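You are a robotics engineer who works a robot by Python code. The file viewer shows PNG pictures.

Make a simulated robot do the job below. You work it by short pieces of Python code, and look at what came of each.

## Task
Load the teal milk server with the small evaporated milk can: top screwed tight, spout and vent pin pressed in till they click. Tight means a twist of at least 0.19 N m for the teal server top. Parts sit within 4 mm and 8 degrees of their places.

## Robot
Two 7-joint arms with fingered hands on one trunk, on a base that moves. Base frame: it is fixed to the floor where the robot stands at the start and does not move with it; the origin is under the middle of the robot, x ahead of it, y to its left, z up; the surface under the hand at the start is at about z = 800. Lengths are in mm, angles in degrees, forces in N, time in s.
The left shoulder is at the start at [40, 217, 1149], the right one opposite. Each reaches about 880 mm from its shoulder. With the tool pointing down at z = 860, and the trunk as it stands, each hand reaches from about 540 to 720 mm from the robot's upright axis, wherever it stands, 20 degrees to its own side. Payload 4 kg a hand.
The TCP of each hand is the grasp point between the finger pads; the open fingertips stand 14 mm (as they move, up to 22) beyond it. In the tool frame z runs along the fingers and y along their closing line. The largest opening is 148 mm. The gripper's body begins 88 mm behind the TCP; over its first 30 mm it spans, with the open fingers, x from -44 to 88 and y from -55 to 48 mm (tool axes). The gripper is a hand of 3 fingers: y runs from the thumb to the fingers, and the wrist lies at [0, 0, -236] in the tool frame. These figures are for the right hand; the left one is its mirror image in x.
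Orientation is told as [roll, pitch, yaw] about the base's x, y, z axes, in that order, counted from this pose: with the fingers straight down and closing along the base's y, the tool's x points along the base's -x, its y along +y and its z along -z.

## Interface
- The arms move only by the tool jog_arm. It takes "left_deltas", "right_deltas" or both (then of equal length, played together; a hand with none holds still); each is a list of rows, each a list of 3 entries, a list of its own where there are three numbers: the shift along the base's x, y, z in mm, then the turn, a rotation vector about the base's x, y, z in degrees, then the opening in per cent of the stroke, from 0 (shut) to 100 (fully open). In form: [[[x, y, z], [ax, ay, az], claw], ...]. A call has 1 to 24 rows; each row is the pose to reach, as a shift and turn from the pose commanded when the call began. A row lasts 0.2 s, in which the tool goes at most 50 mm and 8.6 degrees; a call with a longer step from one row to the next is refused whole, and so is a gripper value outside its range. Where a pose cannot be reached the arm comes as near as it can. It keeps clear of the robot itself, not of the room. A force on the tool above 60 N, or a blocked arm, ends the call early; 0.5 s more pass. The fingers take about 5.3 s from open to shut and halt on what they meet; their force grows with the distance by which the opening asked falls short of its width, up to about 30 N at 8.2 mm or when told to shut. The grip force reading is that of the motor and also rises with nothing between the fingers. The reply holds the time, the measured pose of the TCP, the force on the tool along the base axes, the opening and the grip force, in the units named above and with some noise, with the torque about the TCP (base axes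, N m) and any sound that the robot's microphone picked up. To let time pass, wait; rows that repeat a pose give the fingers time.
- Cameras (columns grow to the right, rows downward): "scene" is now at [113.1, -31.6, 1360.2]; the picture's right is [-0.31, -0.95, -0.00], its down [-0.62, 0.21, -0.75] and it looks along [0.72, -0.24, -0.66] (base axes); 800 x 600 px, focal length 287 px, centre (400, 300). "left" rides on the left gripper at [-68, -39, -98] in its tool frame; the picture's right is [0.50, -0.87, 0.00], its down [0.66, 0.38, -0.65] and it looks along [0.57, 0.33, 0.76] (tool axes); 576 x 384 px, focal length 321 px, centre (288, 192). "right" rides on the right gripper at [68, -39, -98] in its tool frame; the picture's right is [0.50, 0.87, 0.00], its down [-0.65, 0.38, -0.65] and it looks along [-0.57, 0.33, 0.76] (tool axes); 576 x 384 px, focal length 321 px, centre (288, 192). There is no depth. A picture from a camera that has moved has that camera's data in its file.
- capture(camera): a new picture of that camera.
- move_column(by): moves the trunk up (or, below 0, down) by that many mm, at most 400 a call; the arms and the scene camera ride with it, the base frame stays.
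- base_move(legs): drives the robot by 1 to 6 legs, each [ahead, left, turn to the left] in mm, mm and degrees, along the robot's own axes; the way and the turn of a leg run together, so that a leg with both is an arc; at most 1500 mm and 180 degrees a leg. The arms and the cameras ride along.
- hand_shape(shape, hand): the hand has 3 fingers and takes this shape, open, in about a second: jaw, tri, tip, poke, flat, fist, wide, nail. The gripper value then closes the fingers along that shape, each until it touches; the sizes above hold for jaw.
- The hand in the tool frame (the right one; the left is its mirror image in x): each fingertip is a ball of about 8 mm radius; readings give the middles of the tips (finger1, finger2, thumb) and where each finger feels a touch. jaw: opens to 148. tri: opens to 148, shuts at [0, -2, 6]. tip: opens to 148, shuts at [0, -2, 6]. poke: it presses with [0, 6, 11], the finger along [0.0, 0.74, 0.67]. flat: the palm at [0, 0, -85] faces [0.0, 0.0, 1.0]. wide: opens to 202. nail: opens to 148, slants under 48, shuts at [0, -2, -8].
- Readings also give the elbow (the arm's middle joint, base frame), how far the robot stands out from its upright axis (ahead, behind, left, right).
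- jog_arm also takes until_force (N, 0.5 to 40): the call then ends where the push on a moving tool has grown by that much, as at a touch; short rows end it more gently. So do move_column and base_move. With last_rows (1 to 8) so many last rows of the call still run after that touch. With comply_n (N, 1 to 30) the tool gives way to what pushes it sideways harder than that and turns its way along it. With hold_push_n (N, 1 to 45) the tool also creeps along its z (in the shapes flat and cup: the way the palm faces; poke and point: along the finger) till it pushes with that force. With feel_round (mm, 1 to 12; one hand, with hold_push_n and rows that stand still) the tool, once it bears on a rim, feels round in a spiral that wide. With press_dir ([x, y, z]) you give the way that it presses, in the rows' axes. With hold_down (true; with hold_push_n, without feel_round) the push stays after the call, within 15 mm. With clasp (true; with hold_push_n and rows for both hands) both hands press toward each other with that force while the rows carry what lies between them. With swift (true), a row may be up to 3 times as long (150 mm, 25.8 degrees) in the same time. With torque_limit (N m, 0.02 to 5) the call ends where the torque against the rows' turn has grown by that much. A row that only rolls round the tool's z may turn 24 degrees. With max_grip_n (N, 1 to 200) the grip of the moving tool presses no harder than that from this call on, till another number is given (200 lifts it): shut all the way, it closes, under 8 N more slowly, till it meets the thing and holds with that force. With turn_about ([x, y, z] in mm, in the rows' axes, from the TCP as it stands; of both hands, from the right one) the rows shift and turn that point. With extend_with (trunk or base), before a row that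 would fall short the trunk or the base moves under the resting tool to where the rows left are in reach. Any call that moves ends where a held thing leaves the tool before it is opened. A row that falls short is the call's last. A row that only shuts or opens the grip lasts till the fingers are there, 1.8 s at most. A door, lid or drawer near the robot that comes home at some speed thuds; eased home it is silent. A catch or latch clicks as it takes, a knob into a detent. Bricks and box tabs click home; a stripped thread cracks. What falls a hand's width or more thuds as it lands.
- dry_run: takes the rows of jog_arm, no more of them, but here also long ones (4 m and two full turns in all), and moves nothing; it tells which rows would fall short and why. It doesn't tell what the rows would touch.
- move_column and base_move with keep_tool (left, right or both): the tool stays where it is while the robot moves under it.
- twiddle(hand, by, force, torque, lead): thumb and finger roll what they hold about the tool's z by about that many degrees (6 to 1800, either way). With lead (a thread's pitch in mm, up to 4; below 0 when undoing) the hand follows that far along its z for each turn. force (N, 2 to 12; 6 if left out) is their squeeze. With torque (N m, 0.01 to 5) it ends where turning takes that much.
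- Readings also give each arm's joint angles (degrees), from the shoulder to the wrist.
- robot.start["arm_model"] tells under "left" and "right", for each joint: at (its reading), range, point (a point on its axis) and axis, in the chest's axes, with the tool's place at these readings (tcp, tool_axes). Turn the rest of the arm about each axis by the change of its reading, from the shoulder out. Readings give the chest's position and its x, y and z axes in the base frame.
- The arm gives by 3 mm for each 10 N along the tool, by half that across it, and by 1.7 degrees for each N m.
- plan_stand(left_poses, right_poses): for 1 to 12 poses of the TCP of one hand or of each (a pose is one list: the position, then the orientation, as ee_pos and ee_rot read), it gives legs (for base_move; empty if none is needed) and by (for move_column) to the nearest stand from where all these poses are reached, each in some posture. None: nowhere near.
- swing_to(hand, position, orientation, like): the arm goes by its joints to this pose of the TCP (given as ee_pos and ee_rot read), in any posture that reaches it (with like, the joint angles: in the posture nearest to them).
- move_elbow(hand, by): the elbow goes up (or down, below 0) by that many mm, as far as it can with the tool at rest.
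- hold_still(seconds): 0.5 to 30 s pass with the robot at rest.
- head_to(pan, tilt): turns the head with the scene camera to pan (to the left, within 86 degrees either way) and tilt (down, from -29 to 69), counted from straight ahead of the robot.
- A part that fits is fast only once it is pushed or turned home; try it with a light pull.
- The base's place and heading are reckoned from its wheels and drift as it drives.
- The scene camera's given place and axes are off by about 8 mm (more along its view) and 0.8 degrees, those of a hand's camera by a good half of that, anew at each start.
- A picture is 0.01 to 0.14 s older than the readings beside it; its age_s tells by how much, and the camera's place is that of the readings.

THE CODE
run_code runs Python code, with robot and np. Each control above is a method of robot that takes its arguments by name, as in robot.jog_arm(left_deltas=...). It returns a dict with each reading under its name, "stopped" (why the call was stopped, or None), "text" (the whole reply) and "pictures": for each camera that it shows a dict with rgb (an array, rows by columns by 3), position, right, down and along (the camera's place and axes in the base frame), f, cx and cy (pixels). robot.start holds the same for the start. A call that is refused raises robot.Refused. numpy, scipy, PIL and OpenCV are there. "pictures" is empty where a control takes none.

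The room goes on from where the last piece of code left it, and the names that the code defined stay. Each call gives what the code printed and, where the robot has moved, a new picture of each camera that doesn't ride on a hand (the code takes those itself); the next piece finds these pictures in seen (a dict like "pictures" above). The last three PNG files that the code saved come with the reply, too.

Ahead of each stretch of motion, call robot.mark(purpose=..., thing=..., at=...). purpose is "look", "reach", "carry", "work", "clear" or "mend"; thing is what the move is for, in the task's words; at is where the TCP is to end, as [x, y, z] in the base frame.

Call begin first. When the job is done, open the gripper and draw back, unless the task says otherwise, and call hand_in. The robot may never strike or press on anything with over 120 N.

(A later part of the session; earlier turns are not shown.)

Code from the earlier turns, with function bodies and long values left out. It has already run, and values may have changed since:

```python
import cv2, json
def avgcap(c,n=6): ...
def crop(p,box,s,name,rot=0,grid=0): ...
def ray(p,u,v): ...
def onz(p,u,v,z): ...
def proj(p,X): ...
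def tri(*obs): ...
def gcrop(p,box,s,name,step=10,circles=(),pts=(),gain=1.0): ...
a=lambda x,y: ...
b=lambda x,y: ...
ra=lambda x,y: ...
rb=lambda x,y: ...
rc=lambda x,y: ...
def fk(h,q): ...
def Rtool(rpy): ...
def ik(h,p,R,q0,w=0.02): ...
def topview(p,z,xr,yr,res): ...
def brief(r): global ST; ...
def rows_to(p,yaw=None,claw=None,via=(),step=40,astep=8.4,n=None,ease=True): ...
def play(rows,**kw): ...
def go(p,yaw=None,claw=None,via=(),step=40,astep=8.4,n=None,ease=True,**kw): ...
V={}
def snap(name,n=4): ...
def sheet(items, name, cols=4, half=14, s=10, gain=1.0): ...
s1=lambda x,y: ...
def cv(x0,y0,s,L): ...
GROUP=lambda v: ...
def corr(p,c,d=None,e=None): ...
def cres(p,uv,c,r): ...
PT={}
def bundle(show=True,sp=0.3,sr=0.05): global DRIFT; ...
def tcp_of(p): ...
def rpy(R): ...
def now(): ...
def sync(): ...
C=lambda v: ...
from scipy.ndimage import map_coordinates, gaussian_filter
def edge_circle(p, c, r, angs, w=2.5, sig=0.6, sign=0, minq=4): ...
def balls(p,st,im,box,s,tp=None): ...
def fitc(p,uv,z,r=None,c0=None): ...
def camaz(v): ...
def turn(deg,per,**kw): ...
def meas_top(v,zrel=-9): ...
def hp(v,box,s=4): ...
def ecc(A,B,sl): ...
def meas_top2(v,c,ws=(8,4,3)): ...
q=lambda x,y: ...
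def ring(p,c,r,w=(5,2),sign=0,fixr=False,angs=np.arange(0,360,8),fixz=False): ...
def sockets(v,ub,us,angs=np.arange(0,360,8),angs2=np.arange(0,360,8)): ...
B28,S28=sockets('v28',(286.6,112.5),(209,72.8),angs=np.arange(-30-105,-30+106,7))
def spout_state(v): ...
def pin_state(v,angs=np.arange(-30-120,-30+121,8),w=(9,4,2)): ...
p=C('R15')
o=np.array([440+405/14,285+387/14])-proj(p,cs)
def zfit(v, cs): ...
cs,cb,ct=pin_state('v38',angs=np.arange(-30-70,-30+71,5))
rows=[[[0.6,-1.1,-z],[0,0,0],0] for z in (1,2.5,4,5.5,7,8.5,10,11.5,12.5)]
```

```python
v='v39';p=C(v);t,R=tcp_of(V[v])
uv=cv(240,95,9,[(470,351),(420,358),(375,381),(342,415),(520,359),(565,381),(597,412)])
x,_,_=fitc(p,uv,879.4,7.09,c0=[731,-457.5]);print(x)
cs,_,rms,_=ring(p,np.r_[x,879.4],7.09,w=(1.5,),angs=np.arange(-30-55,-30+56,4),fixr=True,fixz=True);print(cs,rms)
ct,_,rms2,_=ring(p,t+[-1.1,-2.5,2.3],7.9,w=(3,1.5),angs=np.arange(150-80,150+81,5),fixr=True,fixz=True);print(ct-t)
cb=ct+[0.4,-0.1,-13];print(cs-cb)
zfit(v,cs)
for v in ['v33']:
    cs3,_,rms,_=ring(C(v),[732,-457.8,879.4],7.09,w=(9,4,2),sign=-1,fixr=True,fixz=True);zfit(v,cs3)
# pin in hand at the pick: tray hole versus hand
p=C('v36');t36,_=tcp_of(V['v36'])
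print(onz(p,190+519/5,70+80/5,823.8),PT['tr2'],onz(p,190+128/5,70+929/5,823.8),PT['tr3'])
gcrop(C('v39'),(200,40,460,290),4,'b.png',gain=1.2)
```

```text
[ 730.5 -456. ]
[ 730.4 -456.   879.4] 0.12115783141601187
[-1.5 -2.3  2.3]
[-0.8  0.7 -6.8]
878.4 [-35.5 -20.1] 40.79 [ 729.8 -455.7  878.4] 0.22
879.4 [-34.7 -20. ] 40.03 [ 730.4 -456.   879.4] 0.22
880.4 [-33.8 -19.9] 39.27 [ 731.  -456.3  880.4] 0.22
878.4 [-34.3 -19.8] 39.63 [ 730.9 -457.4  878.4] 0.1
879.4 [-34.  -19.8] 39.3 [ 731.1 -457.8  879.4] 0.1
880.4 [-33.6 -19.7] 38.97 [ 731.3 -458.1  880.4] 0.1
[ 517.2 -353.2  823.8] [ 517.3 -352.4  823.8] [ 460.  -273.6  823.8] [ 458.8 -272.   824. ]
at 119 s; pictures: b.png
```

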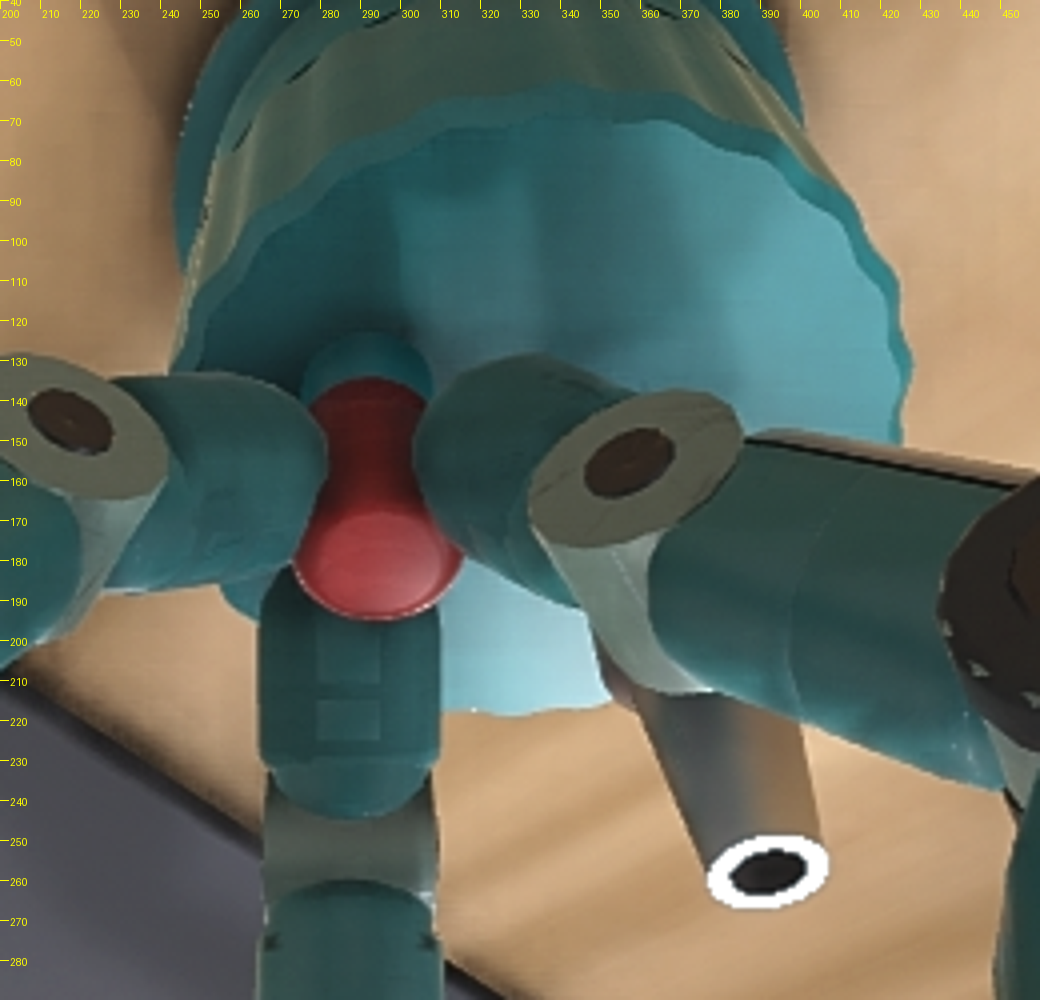

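```python
def line_edge(p,A,B,ts,w=4):
    img=gaussian_filter(p['rgb'].astype(float).mean(2),0.6);a_,b_=proj(p,A),proj(p,B);d=(b_-a_)/np.linalg.norm(b_-a_);n=np.array([-d[1],d[0]])
    if n@(proj(p,np.mean([PT[k] for k in ['tr1','tr2','tr3','tr4']],0))-a_)<0:n=-n
    out=[]
    for t in ts:
        s=np.arange(-w,w+.01,.1);q=a_+d*t+s[:,None]*n
        g=np.gradient(map_coordinates(img,[q[:,1]-.5,q[:,0]-.5],order=3));out.append(q[g.argmax()])
    l=cv2.fitLine(np.array(out,np.float32),cv2.DIST_HUBER,0,.01,.01).ravel();return l
def corner(p,k,k1,k2):
    l1=line_edge(p,PT[k],PT[k1],np.arange(8,26));l2=line_edge(p,PT[k],PT[k2],np.arange(8,26))
    s=np.linalg.solve(np.c_[l1[:2],-l2[:2]],l2[2:]-l1[2:]);return l1[2:]+s[0]*l1[:2]
for v in ['v34','v35','v36']:
    p=C(v);u2=corner(p,'tr2','tr1','tr4');u3=corner(p,'tr3','tr1','tr4')
    a_=onz(p,*u2,823.8);b_=onz(p,*u3,823.8)
    h,rr,rms,_=ring(p,[483.2,-287.8,823.8],6.2,w=(6,2),sign=1)
    print(v,a_,b_,np.linalg.norm(a_-b_).round(2),'hole',h,round(rr,2),np.linalg.norm(a_-h).round(2),tcp_of(V[v])[0])
```

```text
v34 [ 517.2 -352.3  823.8] [ 460.1 -272.2  823.8] 98.34 hole [ 483.6 -287.6  823.8] 6.59 72.84 [ 492.9 -338.2  858.3]
v35 [ 517.4 -352.7  823.8] [ 460.  -272.6  823.8] 98.58 hole [ 483.5 -288.   823.8] 6.6 73.07 [ 493.5 -336.5  840.2]
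v36 [ 517.  -353.3  823.8] [ 459.9 -273.7  823.8] 97.95 hole [ 483.5 -289.   823.8] 6.59 72.58 [ 493.7 -336.3  834.5]
at 119 s; pictures: none, as the robot has not moved
```

```python
sync()
robot.mark(purpose='work',thing='vent pin',at=[732.3,-454.3,890])
rows=[[[0,0,0],[0,0,0],0]]*5
r=play(rows,hold_push_n=18,feel_round=2,max_grip_n=28)
now();snap('v40')
gcrop(C('v40'),(240,95,350,205),9,'b.png',gain=1.4)
V['R18']=avgcap('right');gcrop(C('R18'),(450,295,490,335),20,'a.png',gain=1.3)
```

```text
tcp [732.26, -454.31, 896.85] [-0.18, 0.15, -0.67] cmd {'p': array([ 730.9, -453.9,  897.6]), 'yaw': -0.5999999999999872, 'claw': 0}
t 136.3 pos [729.7, -455.7, 893.4] rot [-0.1, 0.1, -0.6] F [0.7, 0.0, 1.9] M [-0.01, 0.0, 0.01] w 17.9 gf 28.2 q [97.1, 12.7, -109.5, 61.0, -102.6, 92.8, -73.1] stop: None
   | left_mean force: [-0.07, 0.3, 4.91]
   | left_fingertips: [[-8.4, 4.3, 3.8], [9.0, 5.9, 4.5], [0.2, -16.3, 3.7]]
   | left_touch: [[-5.3, 1.0, 4.1], [5.8, 1.1, 4.2], [-0.1, -10.7, 4.2]]
   | left joints allow a turn about the tool's z of: [90.0, -250.0]
   | the left tool went since the first touch: [-0.2, -1.8, -1.3]
tcp [732.08, -456.86, 893.14] [-0.23, -0.0, -0.63] cmd {'p': array([ 729.7, -455.7,  893.4]), 'yaw': -0.5999999999999872, 'claw': 0}
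at 136 s; pictures: scene, b.png, a.png
```

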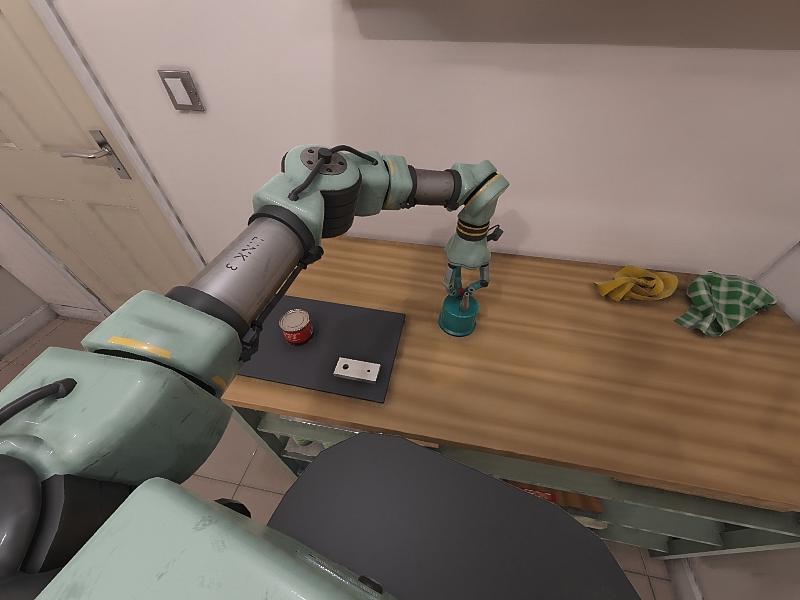

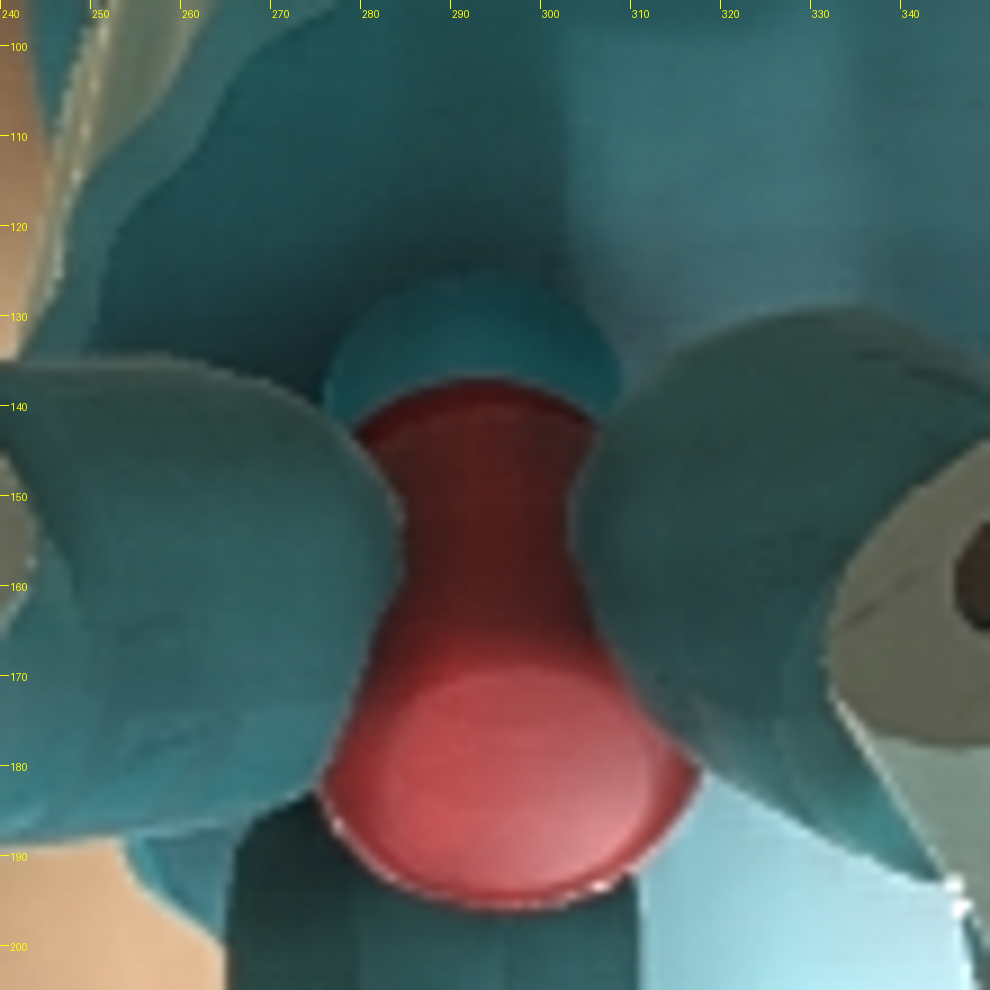

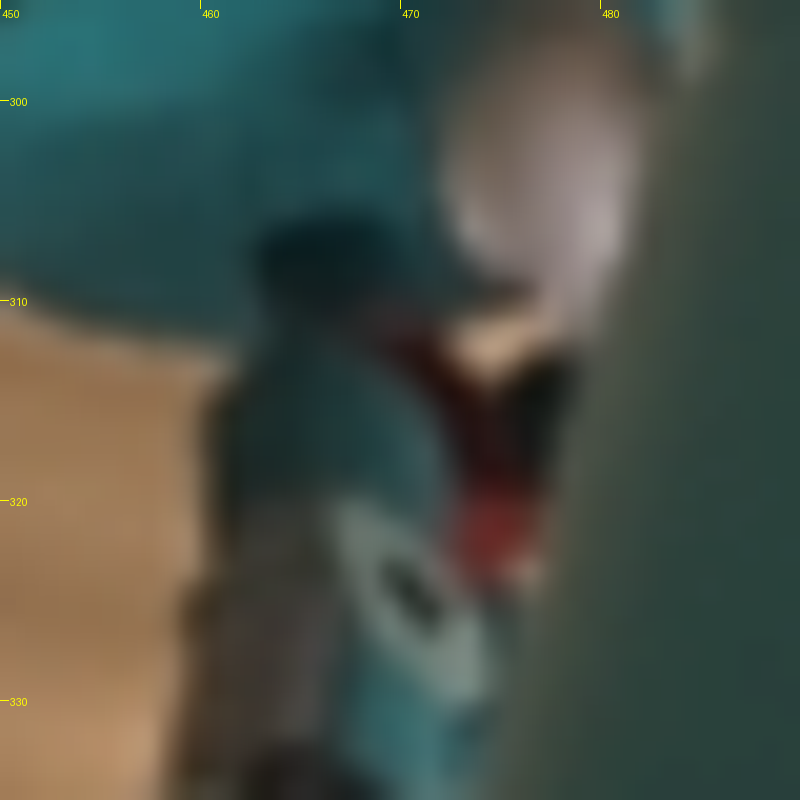

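```python
sync()
rows=[[[0,0,0],[0,0,0],0]]*6
r=play(rows,hold_push_n=20)
now();snap('v41')
gcrop(C('v41'),(240,95,350,205),9,'b.png',gain=1.4)
V['R19']=avgcap('right');gcrop(C('R19'),(450,295,490,335),20,'a.png',gain=1.3)
```

```text
tcp [732.08, -456.86, 893.14] [-0.23, -0.0, -0.63] cmd {'p': array([ 729.7, -455.7,  893.4]), 'yaw': -0.5999999999999872, 'claw': 0}
t 137.9 pos [730.8, -456.5, 888.2] rot [-0.4, -0.3, -0.5] F [-0.2, 3.6, 17.9] M [-0.03, 0.02, -0.01] w 18.1 gf 28.4 q [96.3, 12.5, -109.4, 60.4, -102.8, 91.9, -72.9] stop: None
   | left_mean force: [0.08, 3.34, 12.09]
   | left_fingertips: [[-9.3, 4.9, 3.4], [9.0, 5.9, 4.5], [-0.3, -14.4, 3.0]]
   | left_touch: [[-5.0, 2.6, 3.6], [6.2, 2.3, 4.0], [-0.3, -10.3, 2.7]]
   | left joints allow a turn about the tool's z of: [100.0, -250.0]
   | heard: snap
tcp [733.0, -457.92, 888.2] [-0.41, -0.36, -0.49] cmd {'p': array([ 730.8, -456.5,  888.2]), 'yaw': -0.4999999999999929, 'claw': 0}
at 138 s; pictures: scene, b.png, a.png
```

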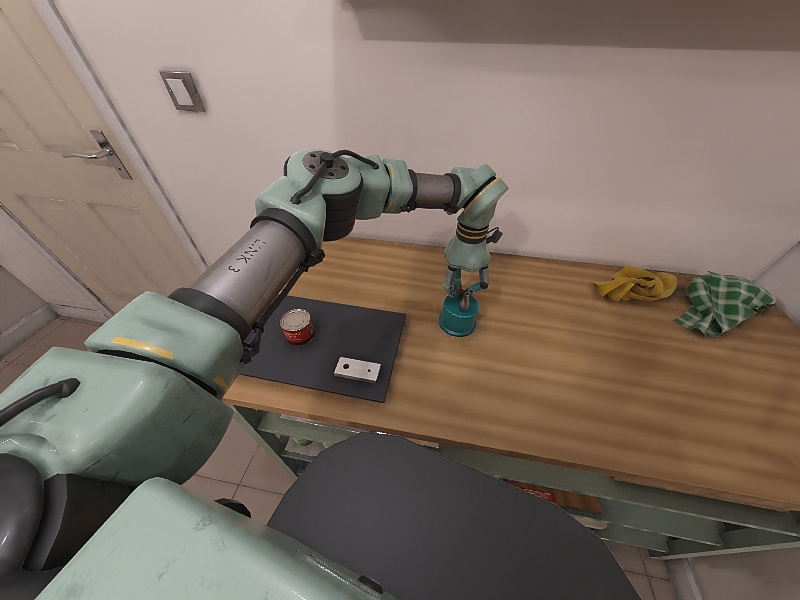

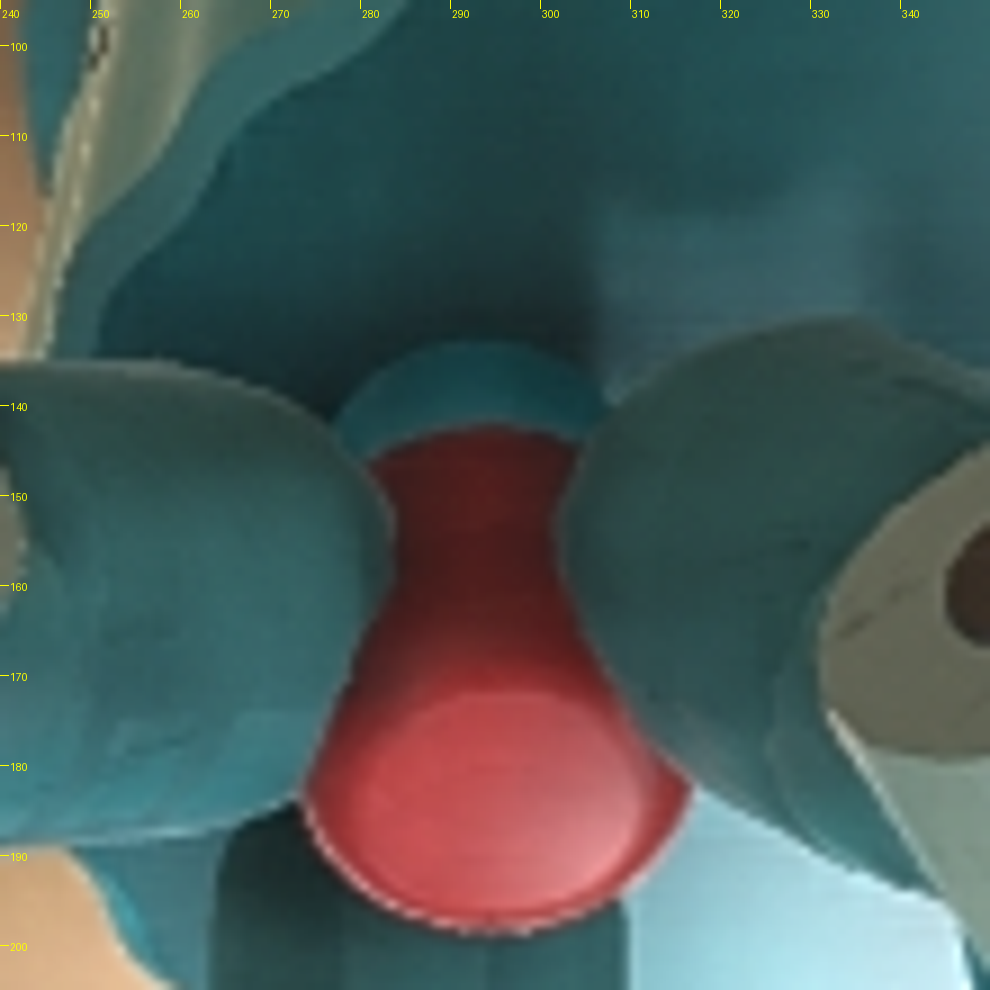

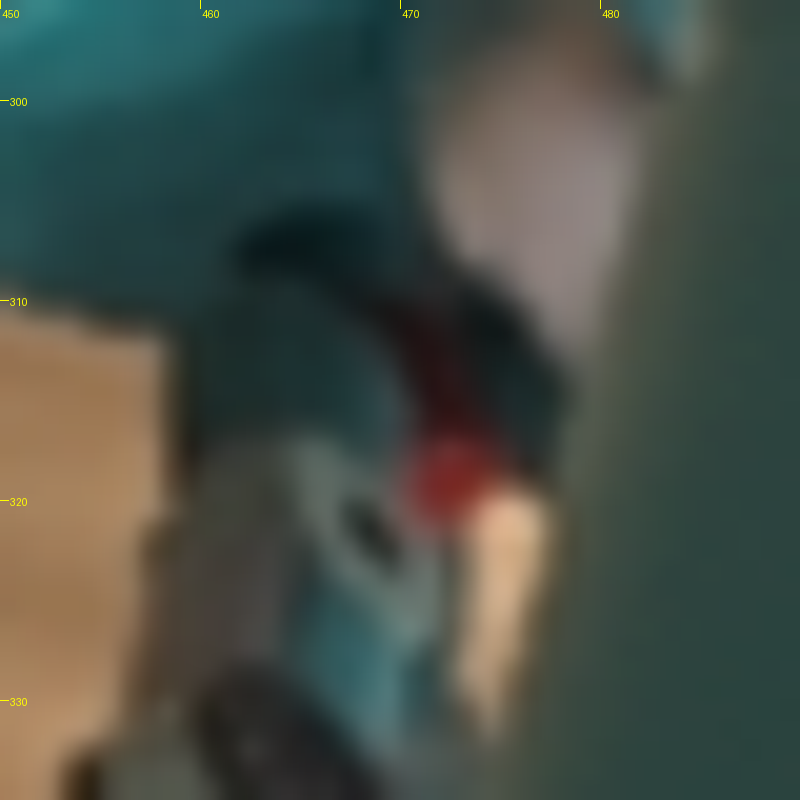

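```python
sync()
robot.mark(purpose='work',thing='vent pin',at=[733,-457.5,890])
r=play([[[0,0,z],[0,0,0],0] for z in (4,8,11,12,12,12)])
now();snap('v42')
gcrop(C('v42'),(240,95,350,205),9,'b.png',gain=1.4)
```

```text
tcp [733.0, -457.92, 888.2] [-0.41, -0.36, -0.49] cmd {'p': array([ 730.8, -456.5,  888.2]), 'yaw': -0.4999999999999929, 'claw': 0}
t 139.7 pos [731.6, -457.6, 888.9] rot [-0.3, 0.1, -0.6] F [-0.2, -0.7, -2.5] M [-0.06, 0.01, 0.0] w 18.0 gf 27.6 q [96.7, 12.6, -109.5, 60.9, -102.6, 92.3, -72.9] stop: None
   | left_mean force: [0.11, -0.11, -1.03]
   | left_fingertips: [[-8.1, 4.9, 4.1], [9.0, 5.9, 4.5], [-0.2, -16.4, 3.9]]
   | left_touch: [[-5.1, 2.3, 4.2], [6.1, 1.3, 3.2], [0.1, -10.5, 4.3]]
   | left joints allow a turn about the tool's z of: [90.0, -250.0]
tcp [733.56, -457.26, 889.31] [-0.35, 0.04, -0.71] cmd {'p': array([ 733. , -457.9,  900.2]), 'yaw': -0.4999999999999929, 'claw': 0}
at 140 s; pictures: scene, b.png
```

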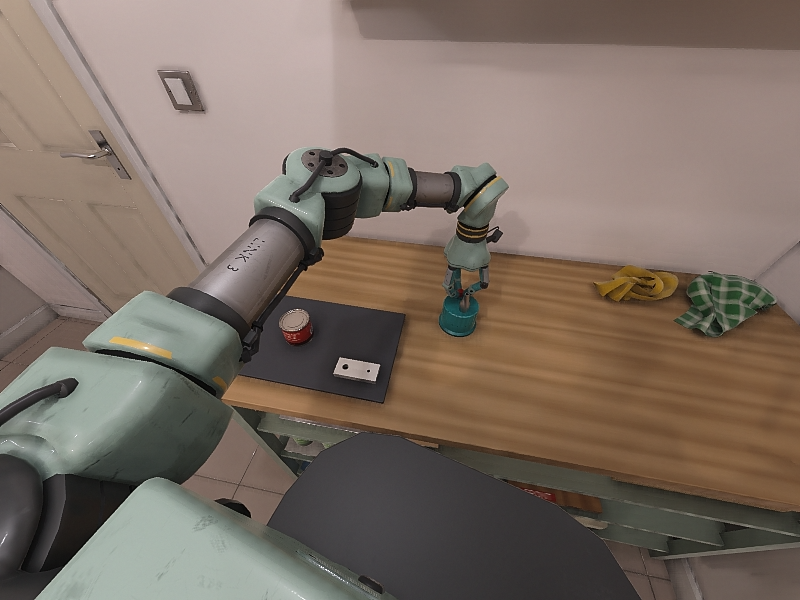

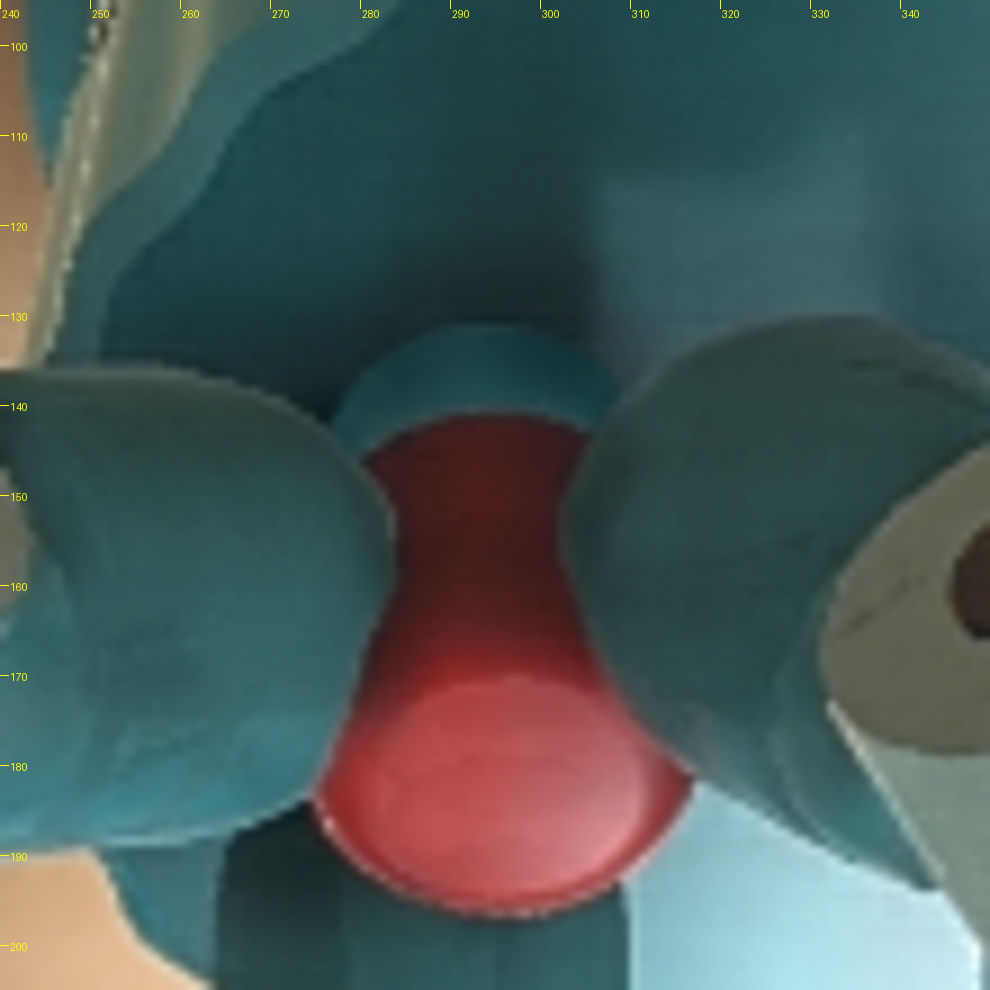

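```python
sync()
robot.mark(purpose='clear',thing='vent pin',at=[600,-370,1030])
r=play([[[0,0,-1.3],[0,0,0],18],[[0,0,-1.3],[0,0,0],22]]+[[[0,0,z],[0,0,0],30] for z in (6,20,40,58)])
snap('v43');sync()
r=go([600,-370,1030],claw=100,via=[[725,-452,1015]],step=24)
V['S20']=avgcap('scene');V['R20']=avgcap('right')
gcrop(C('v43'),(200,0,430,200),5,'a.png',gain=1.2)
gcrop(C('S20'),(265,270,495,410),5,'b.png',gain=1.2)
gcrop(C('R20'),(420,245,500,330),10,'c.png',0,gain=1.3).rotate(180).save('c.png')
```

```text
tcp [733.56, -457.26, 889.31] [-0.35, 0.04, -0.71] cmd {'p': array([ 733. , -457.9,  900.2]), 'yaw': -0.4999999999999929, 'claw': 0}
t 142.0 pos [731.0, -456.0, 946.7] rot [-0.2, 0.1, -0.6] F [0.1, -0.6, -0.3] M [-0.05, 0.01, 0.0] w 45.1 gf 0.0 q [102.4, 12.5, -109.5, 60.6, -100.7, 97.8, -76.1] stop: None
   | left_fingertips: [[-26.4, 15.7, 6.0], [26.1, 15.4, 5.8], [-0.2, -29.8, 6.0]]
   | left joints allow a turn about the tool's z of: [90.0, -270.0]
tcp [730.89, -457.88, 947.62] [-0.3, 0.11, -0.62] cmd {'p': array([ 733.6, -457.3,  947.3]), 'yaw': -0.4999999999999929, 'claw': 30}
t 144.7 pos [597.6, -366.6, 1032.3] rot [-0.3, 0.1, -0.6] F [-0.2, 0.8, 0.5] M [-0.01, -0.04, -0.01] w 146.4 gf 0.0 q [117.3, 36.6, -107.8, 101.3, -100.8, 102.4, -62.4] stop: None
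   | left_fingertips: [[-70.7, 41.4, 6.4], [70.6, 40.2, 6.0], [0.9, -81.7, 4.9]]
   | left joints allow a turn about the tool's z of: [110.0, -270.0]
at 145 s; pictures: scene, a.png, b.png, c.png
```

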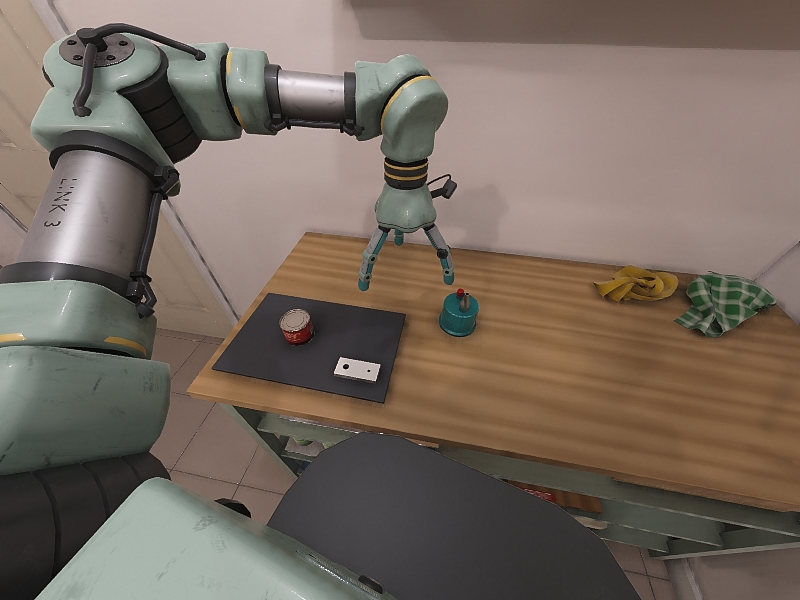

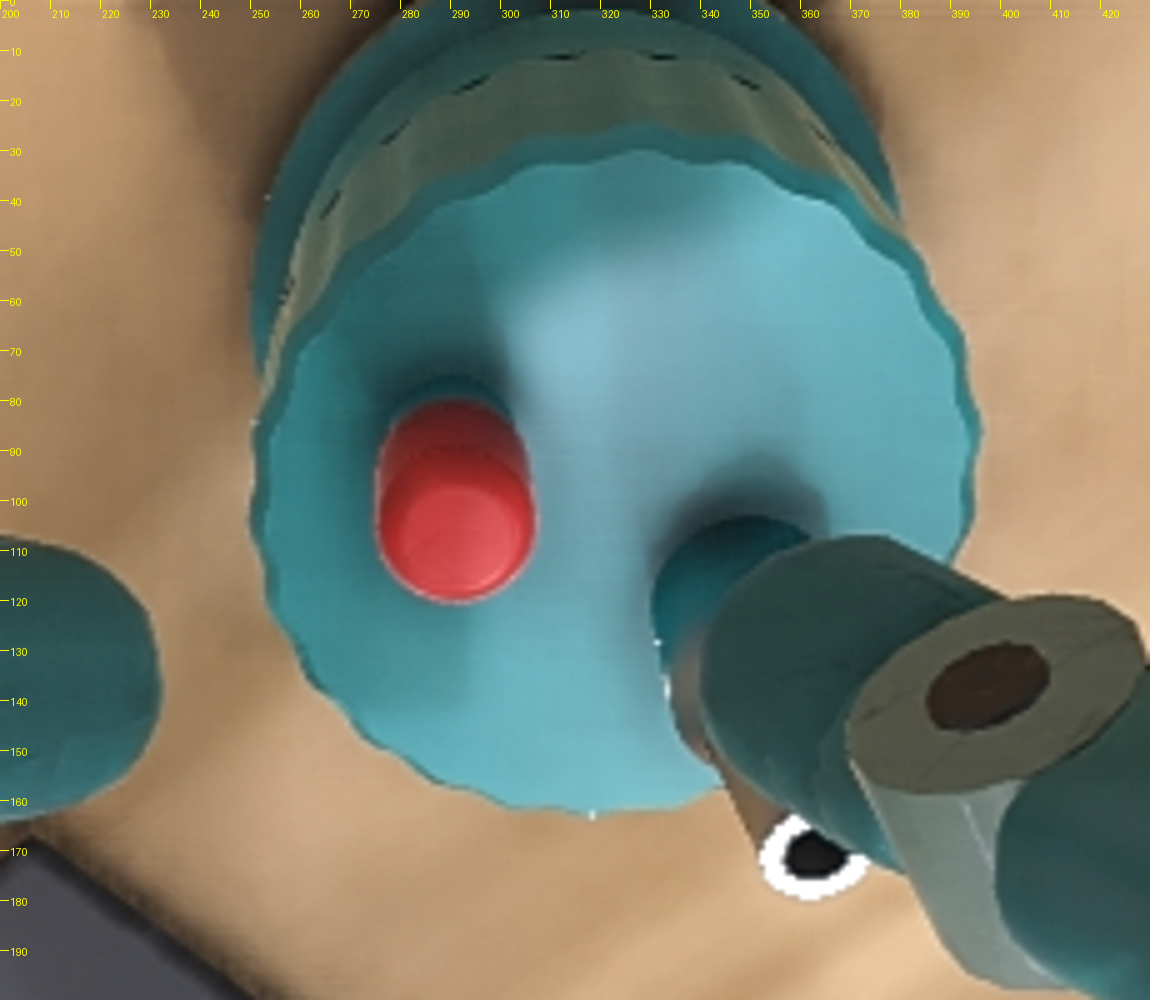

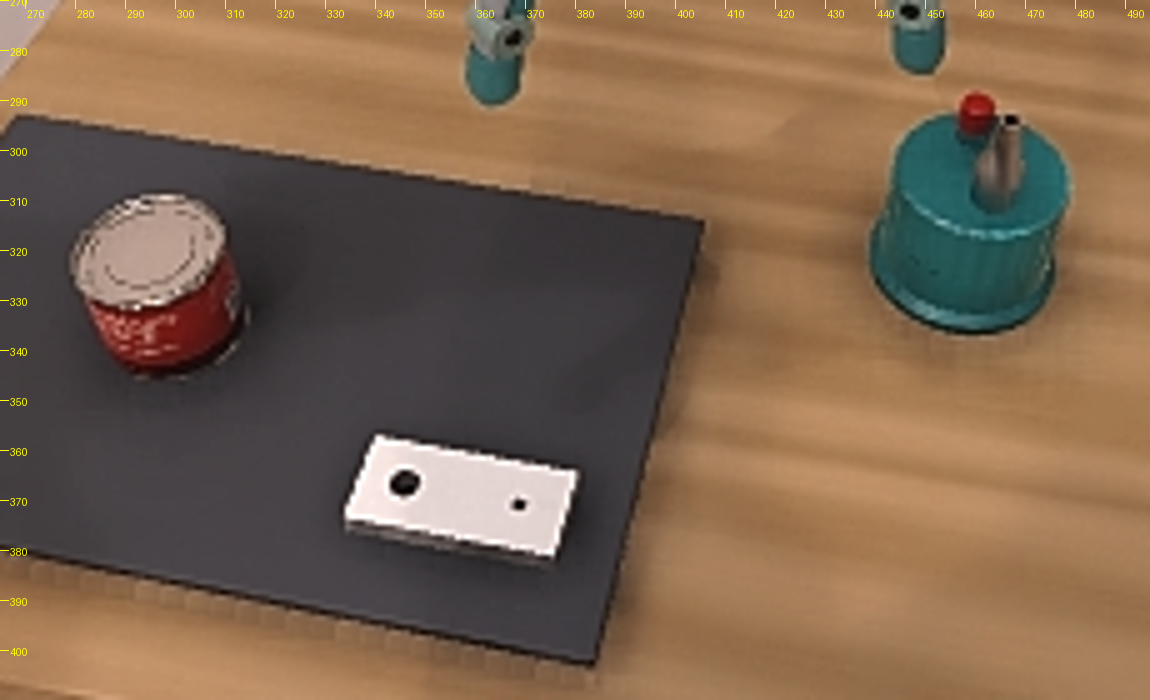

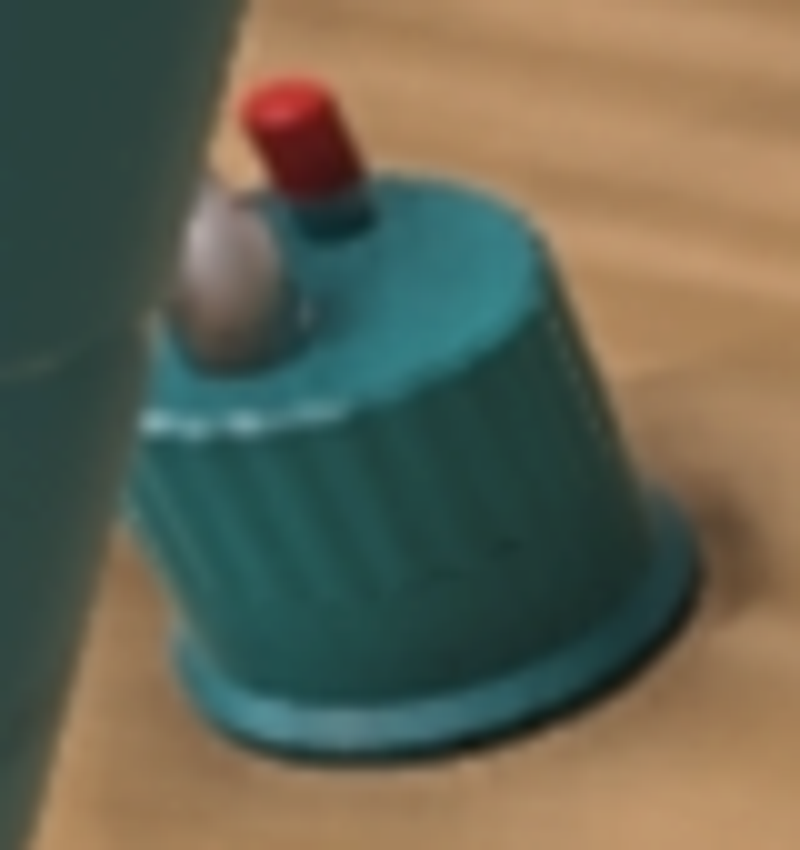

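Request:
hand_in()

```text
Handed in.
```

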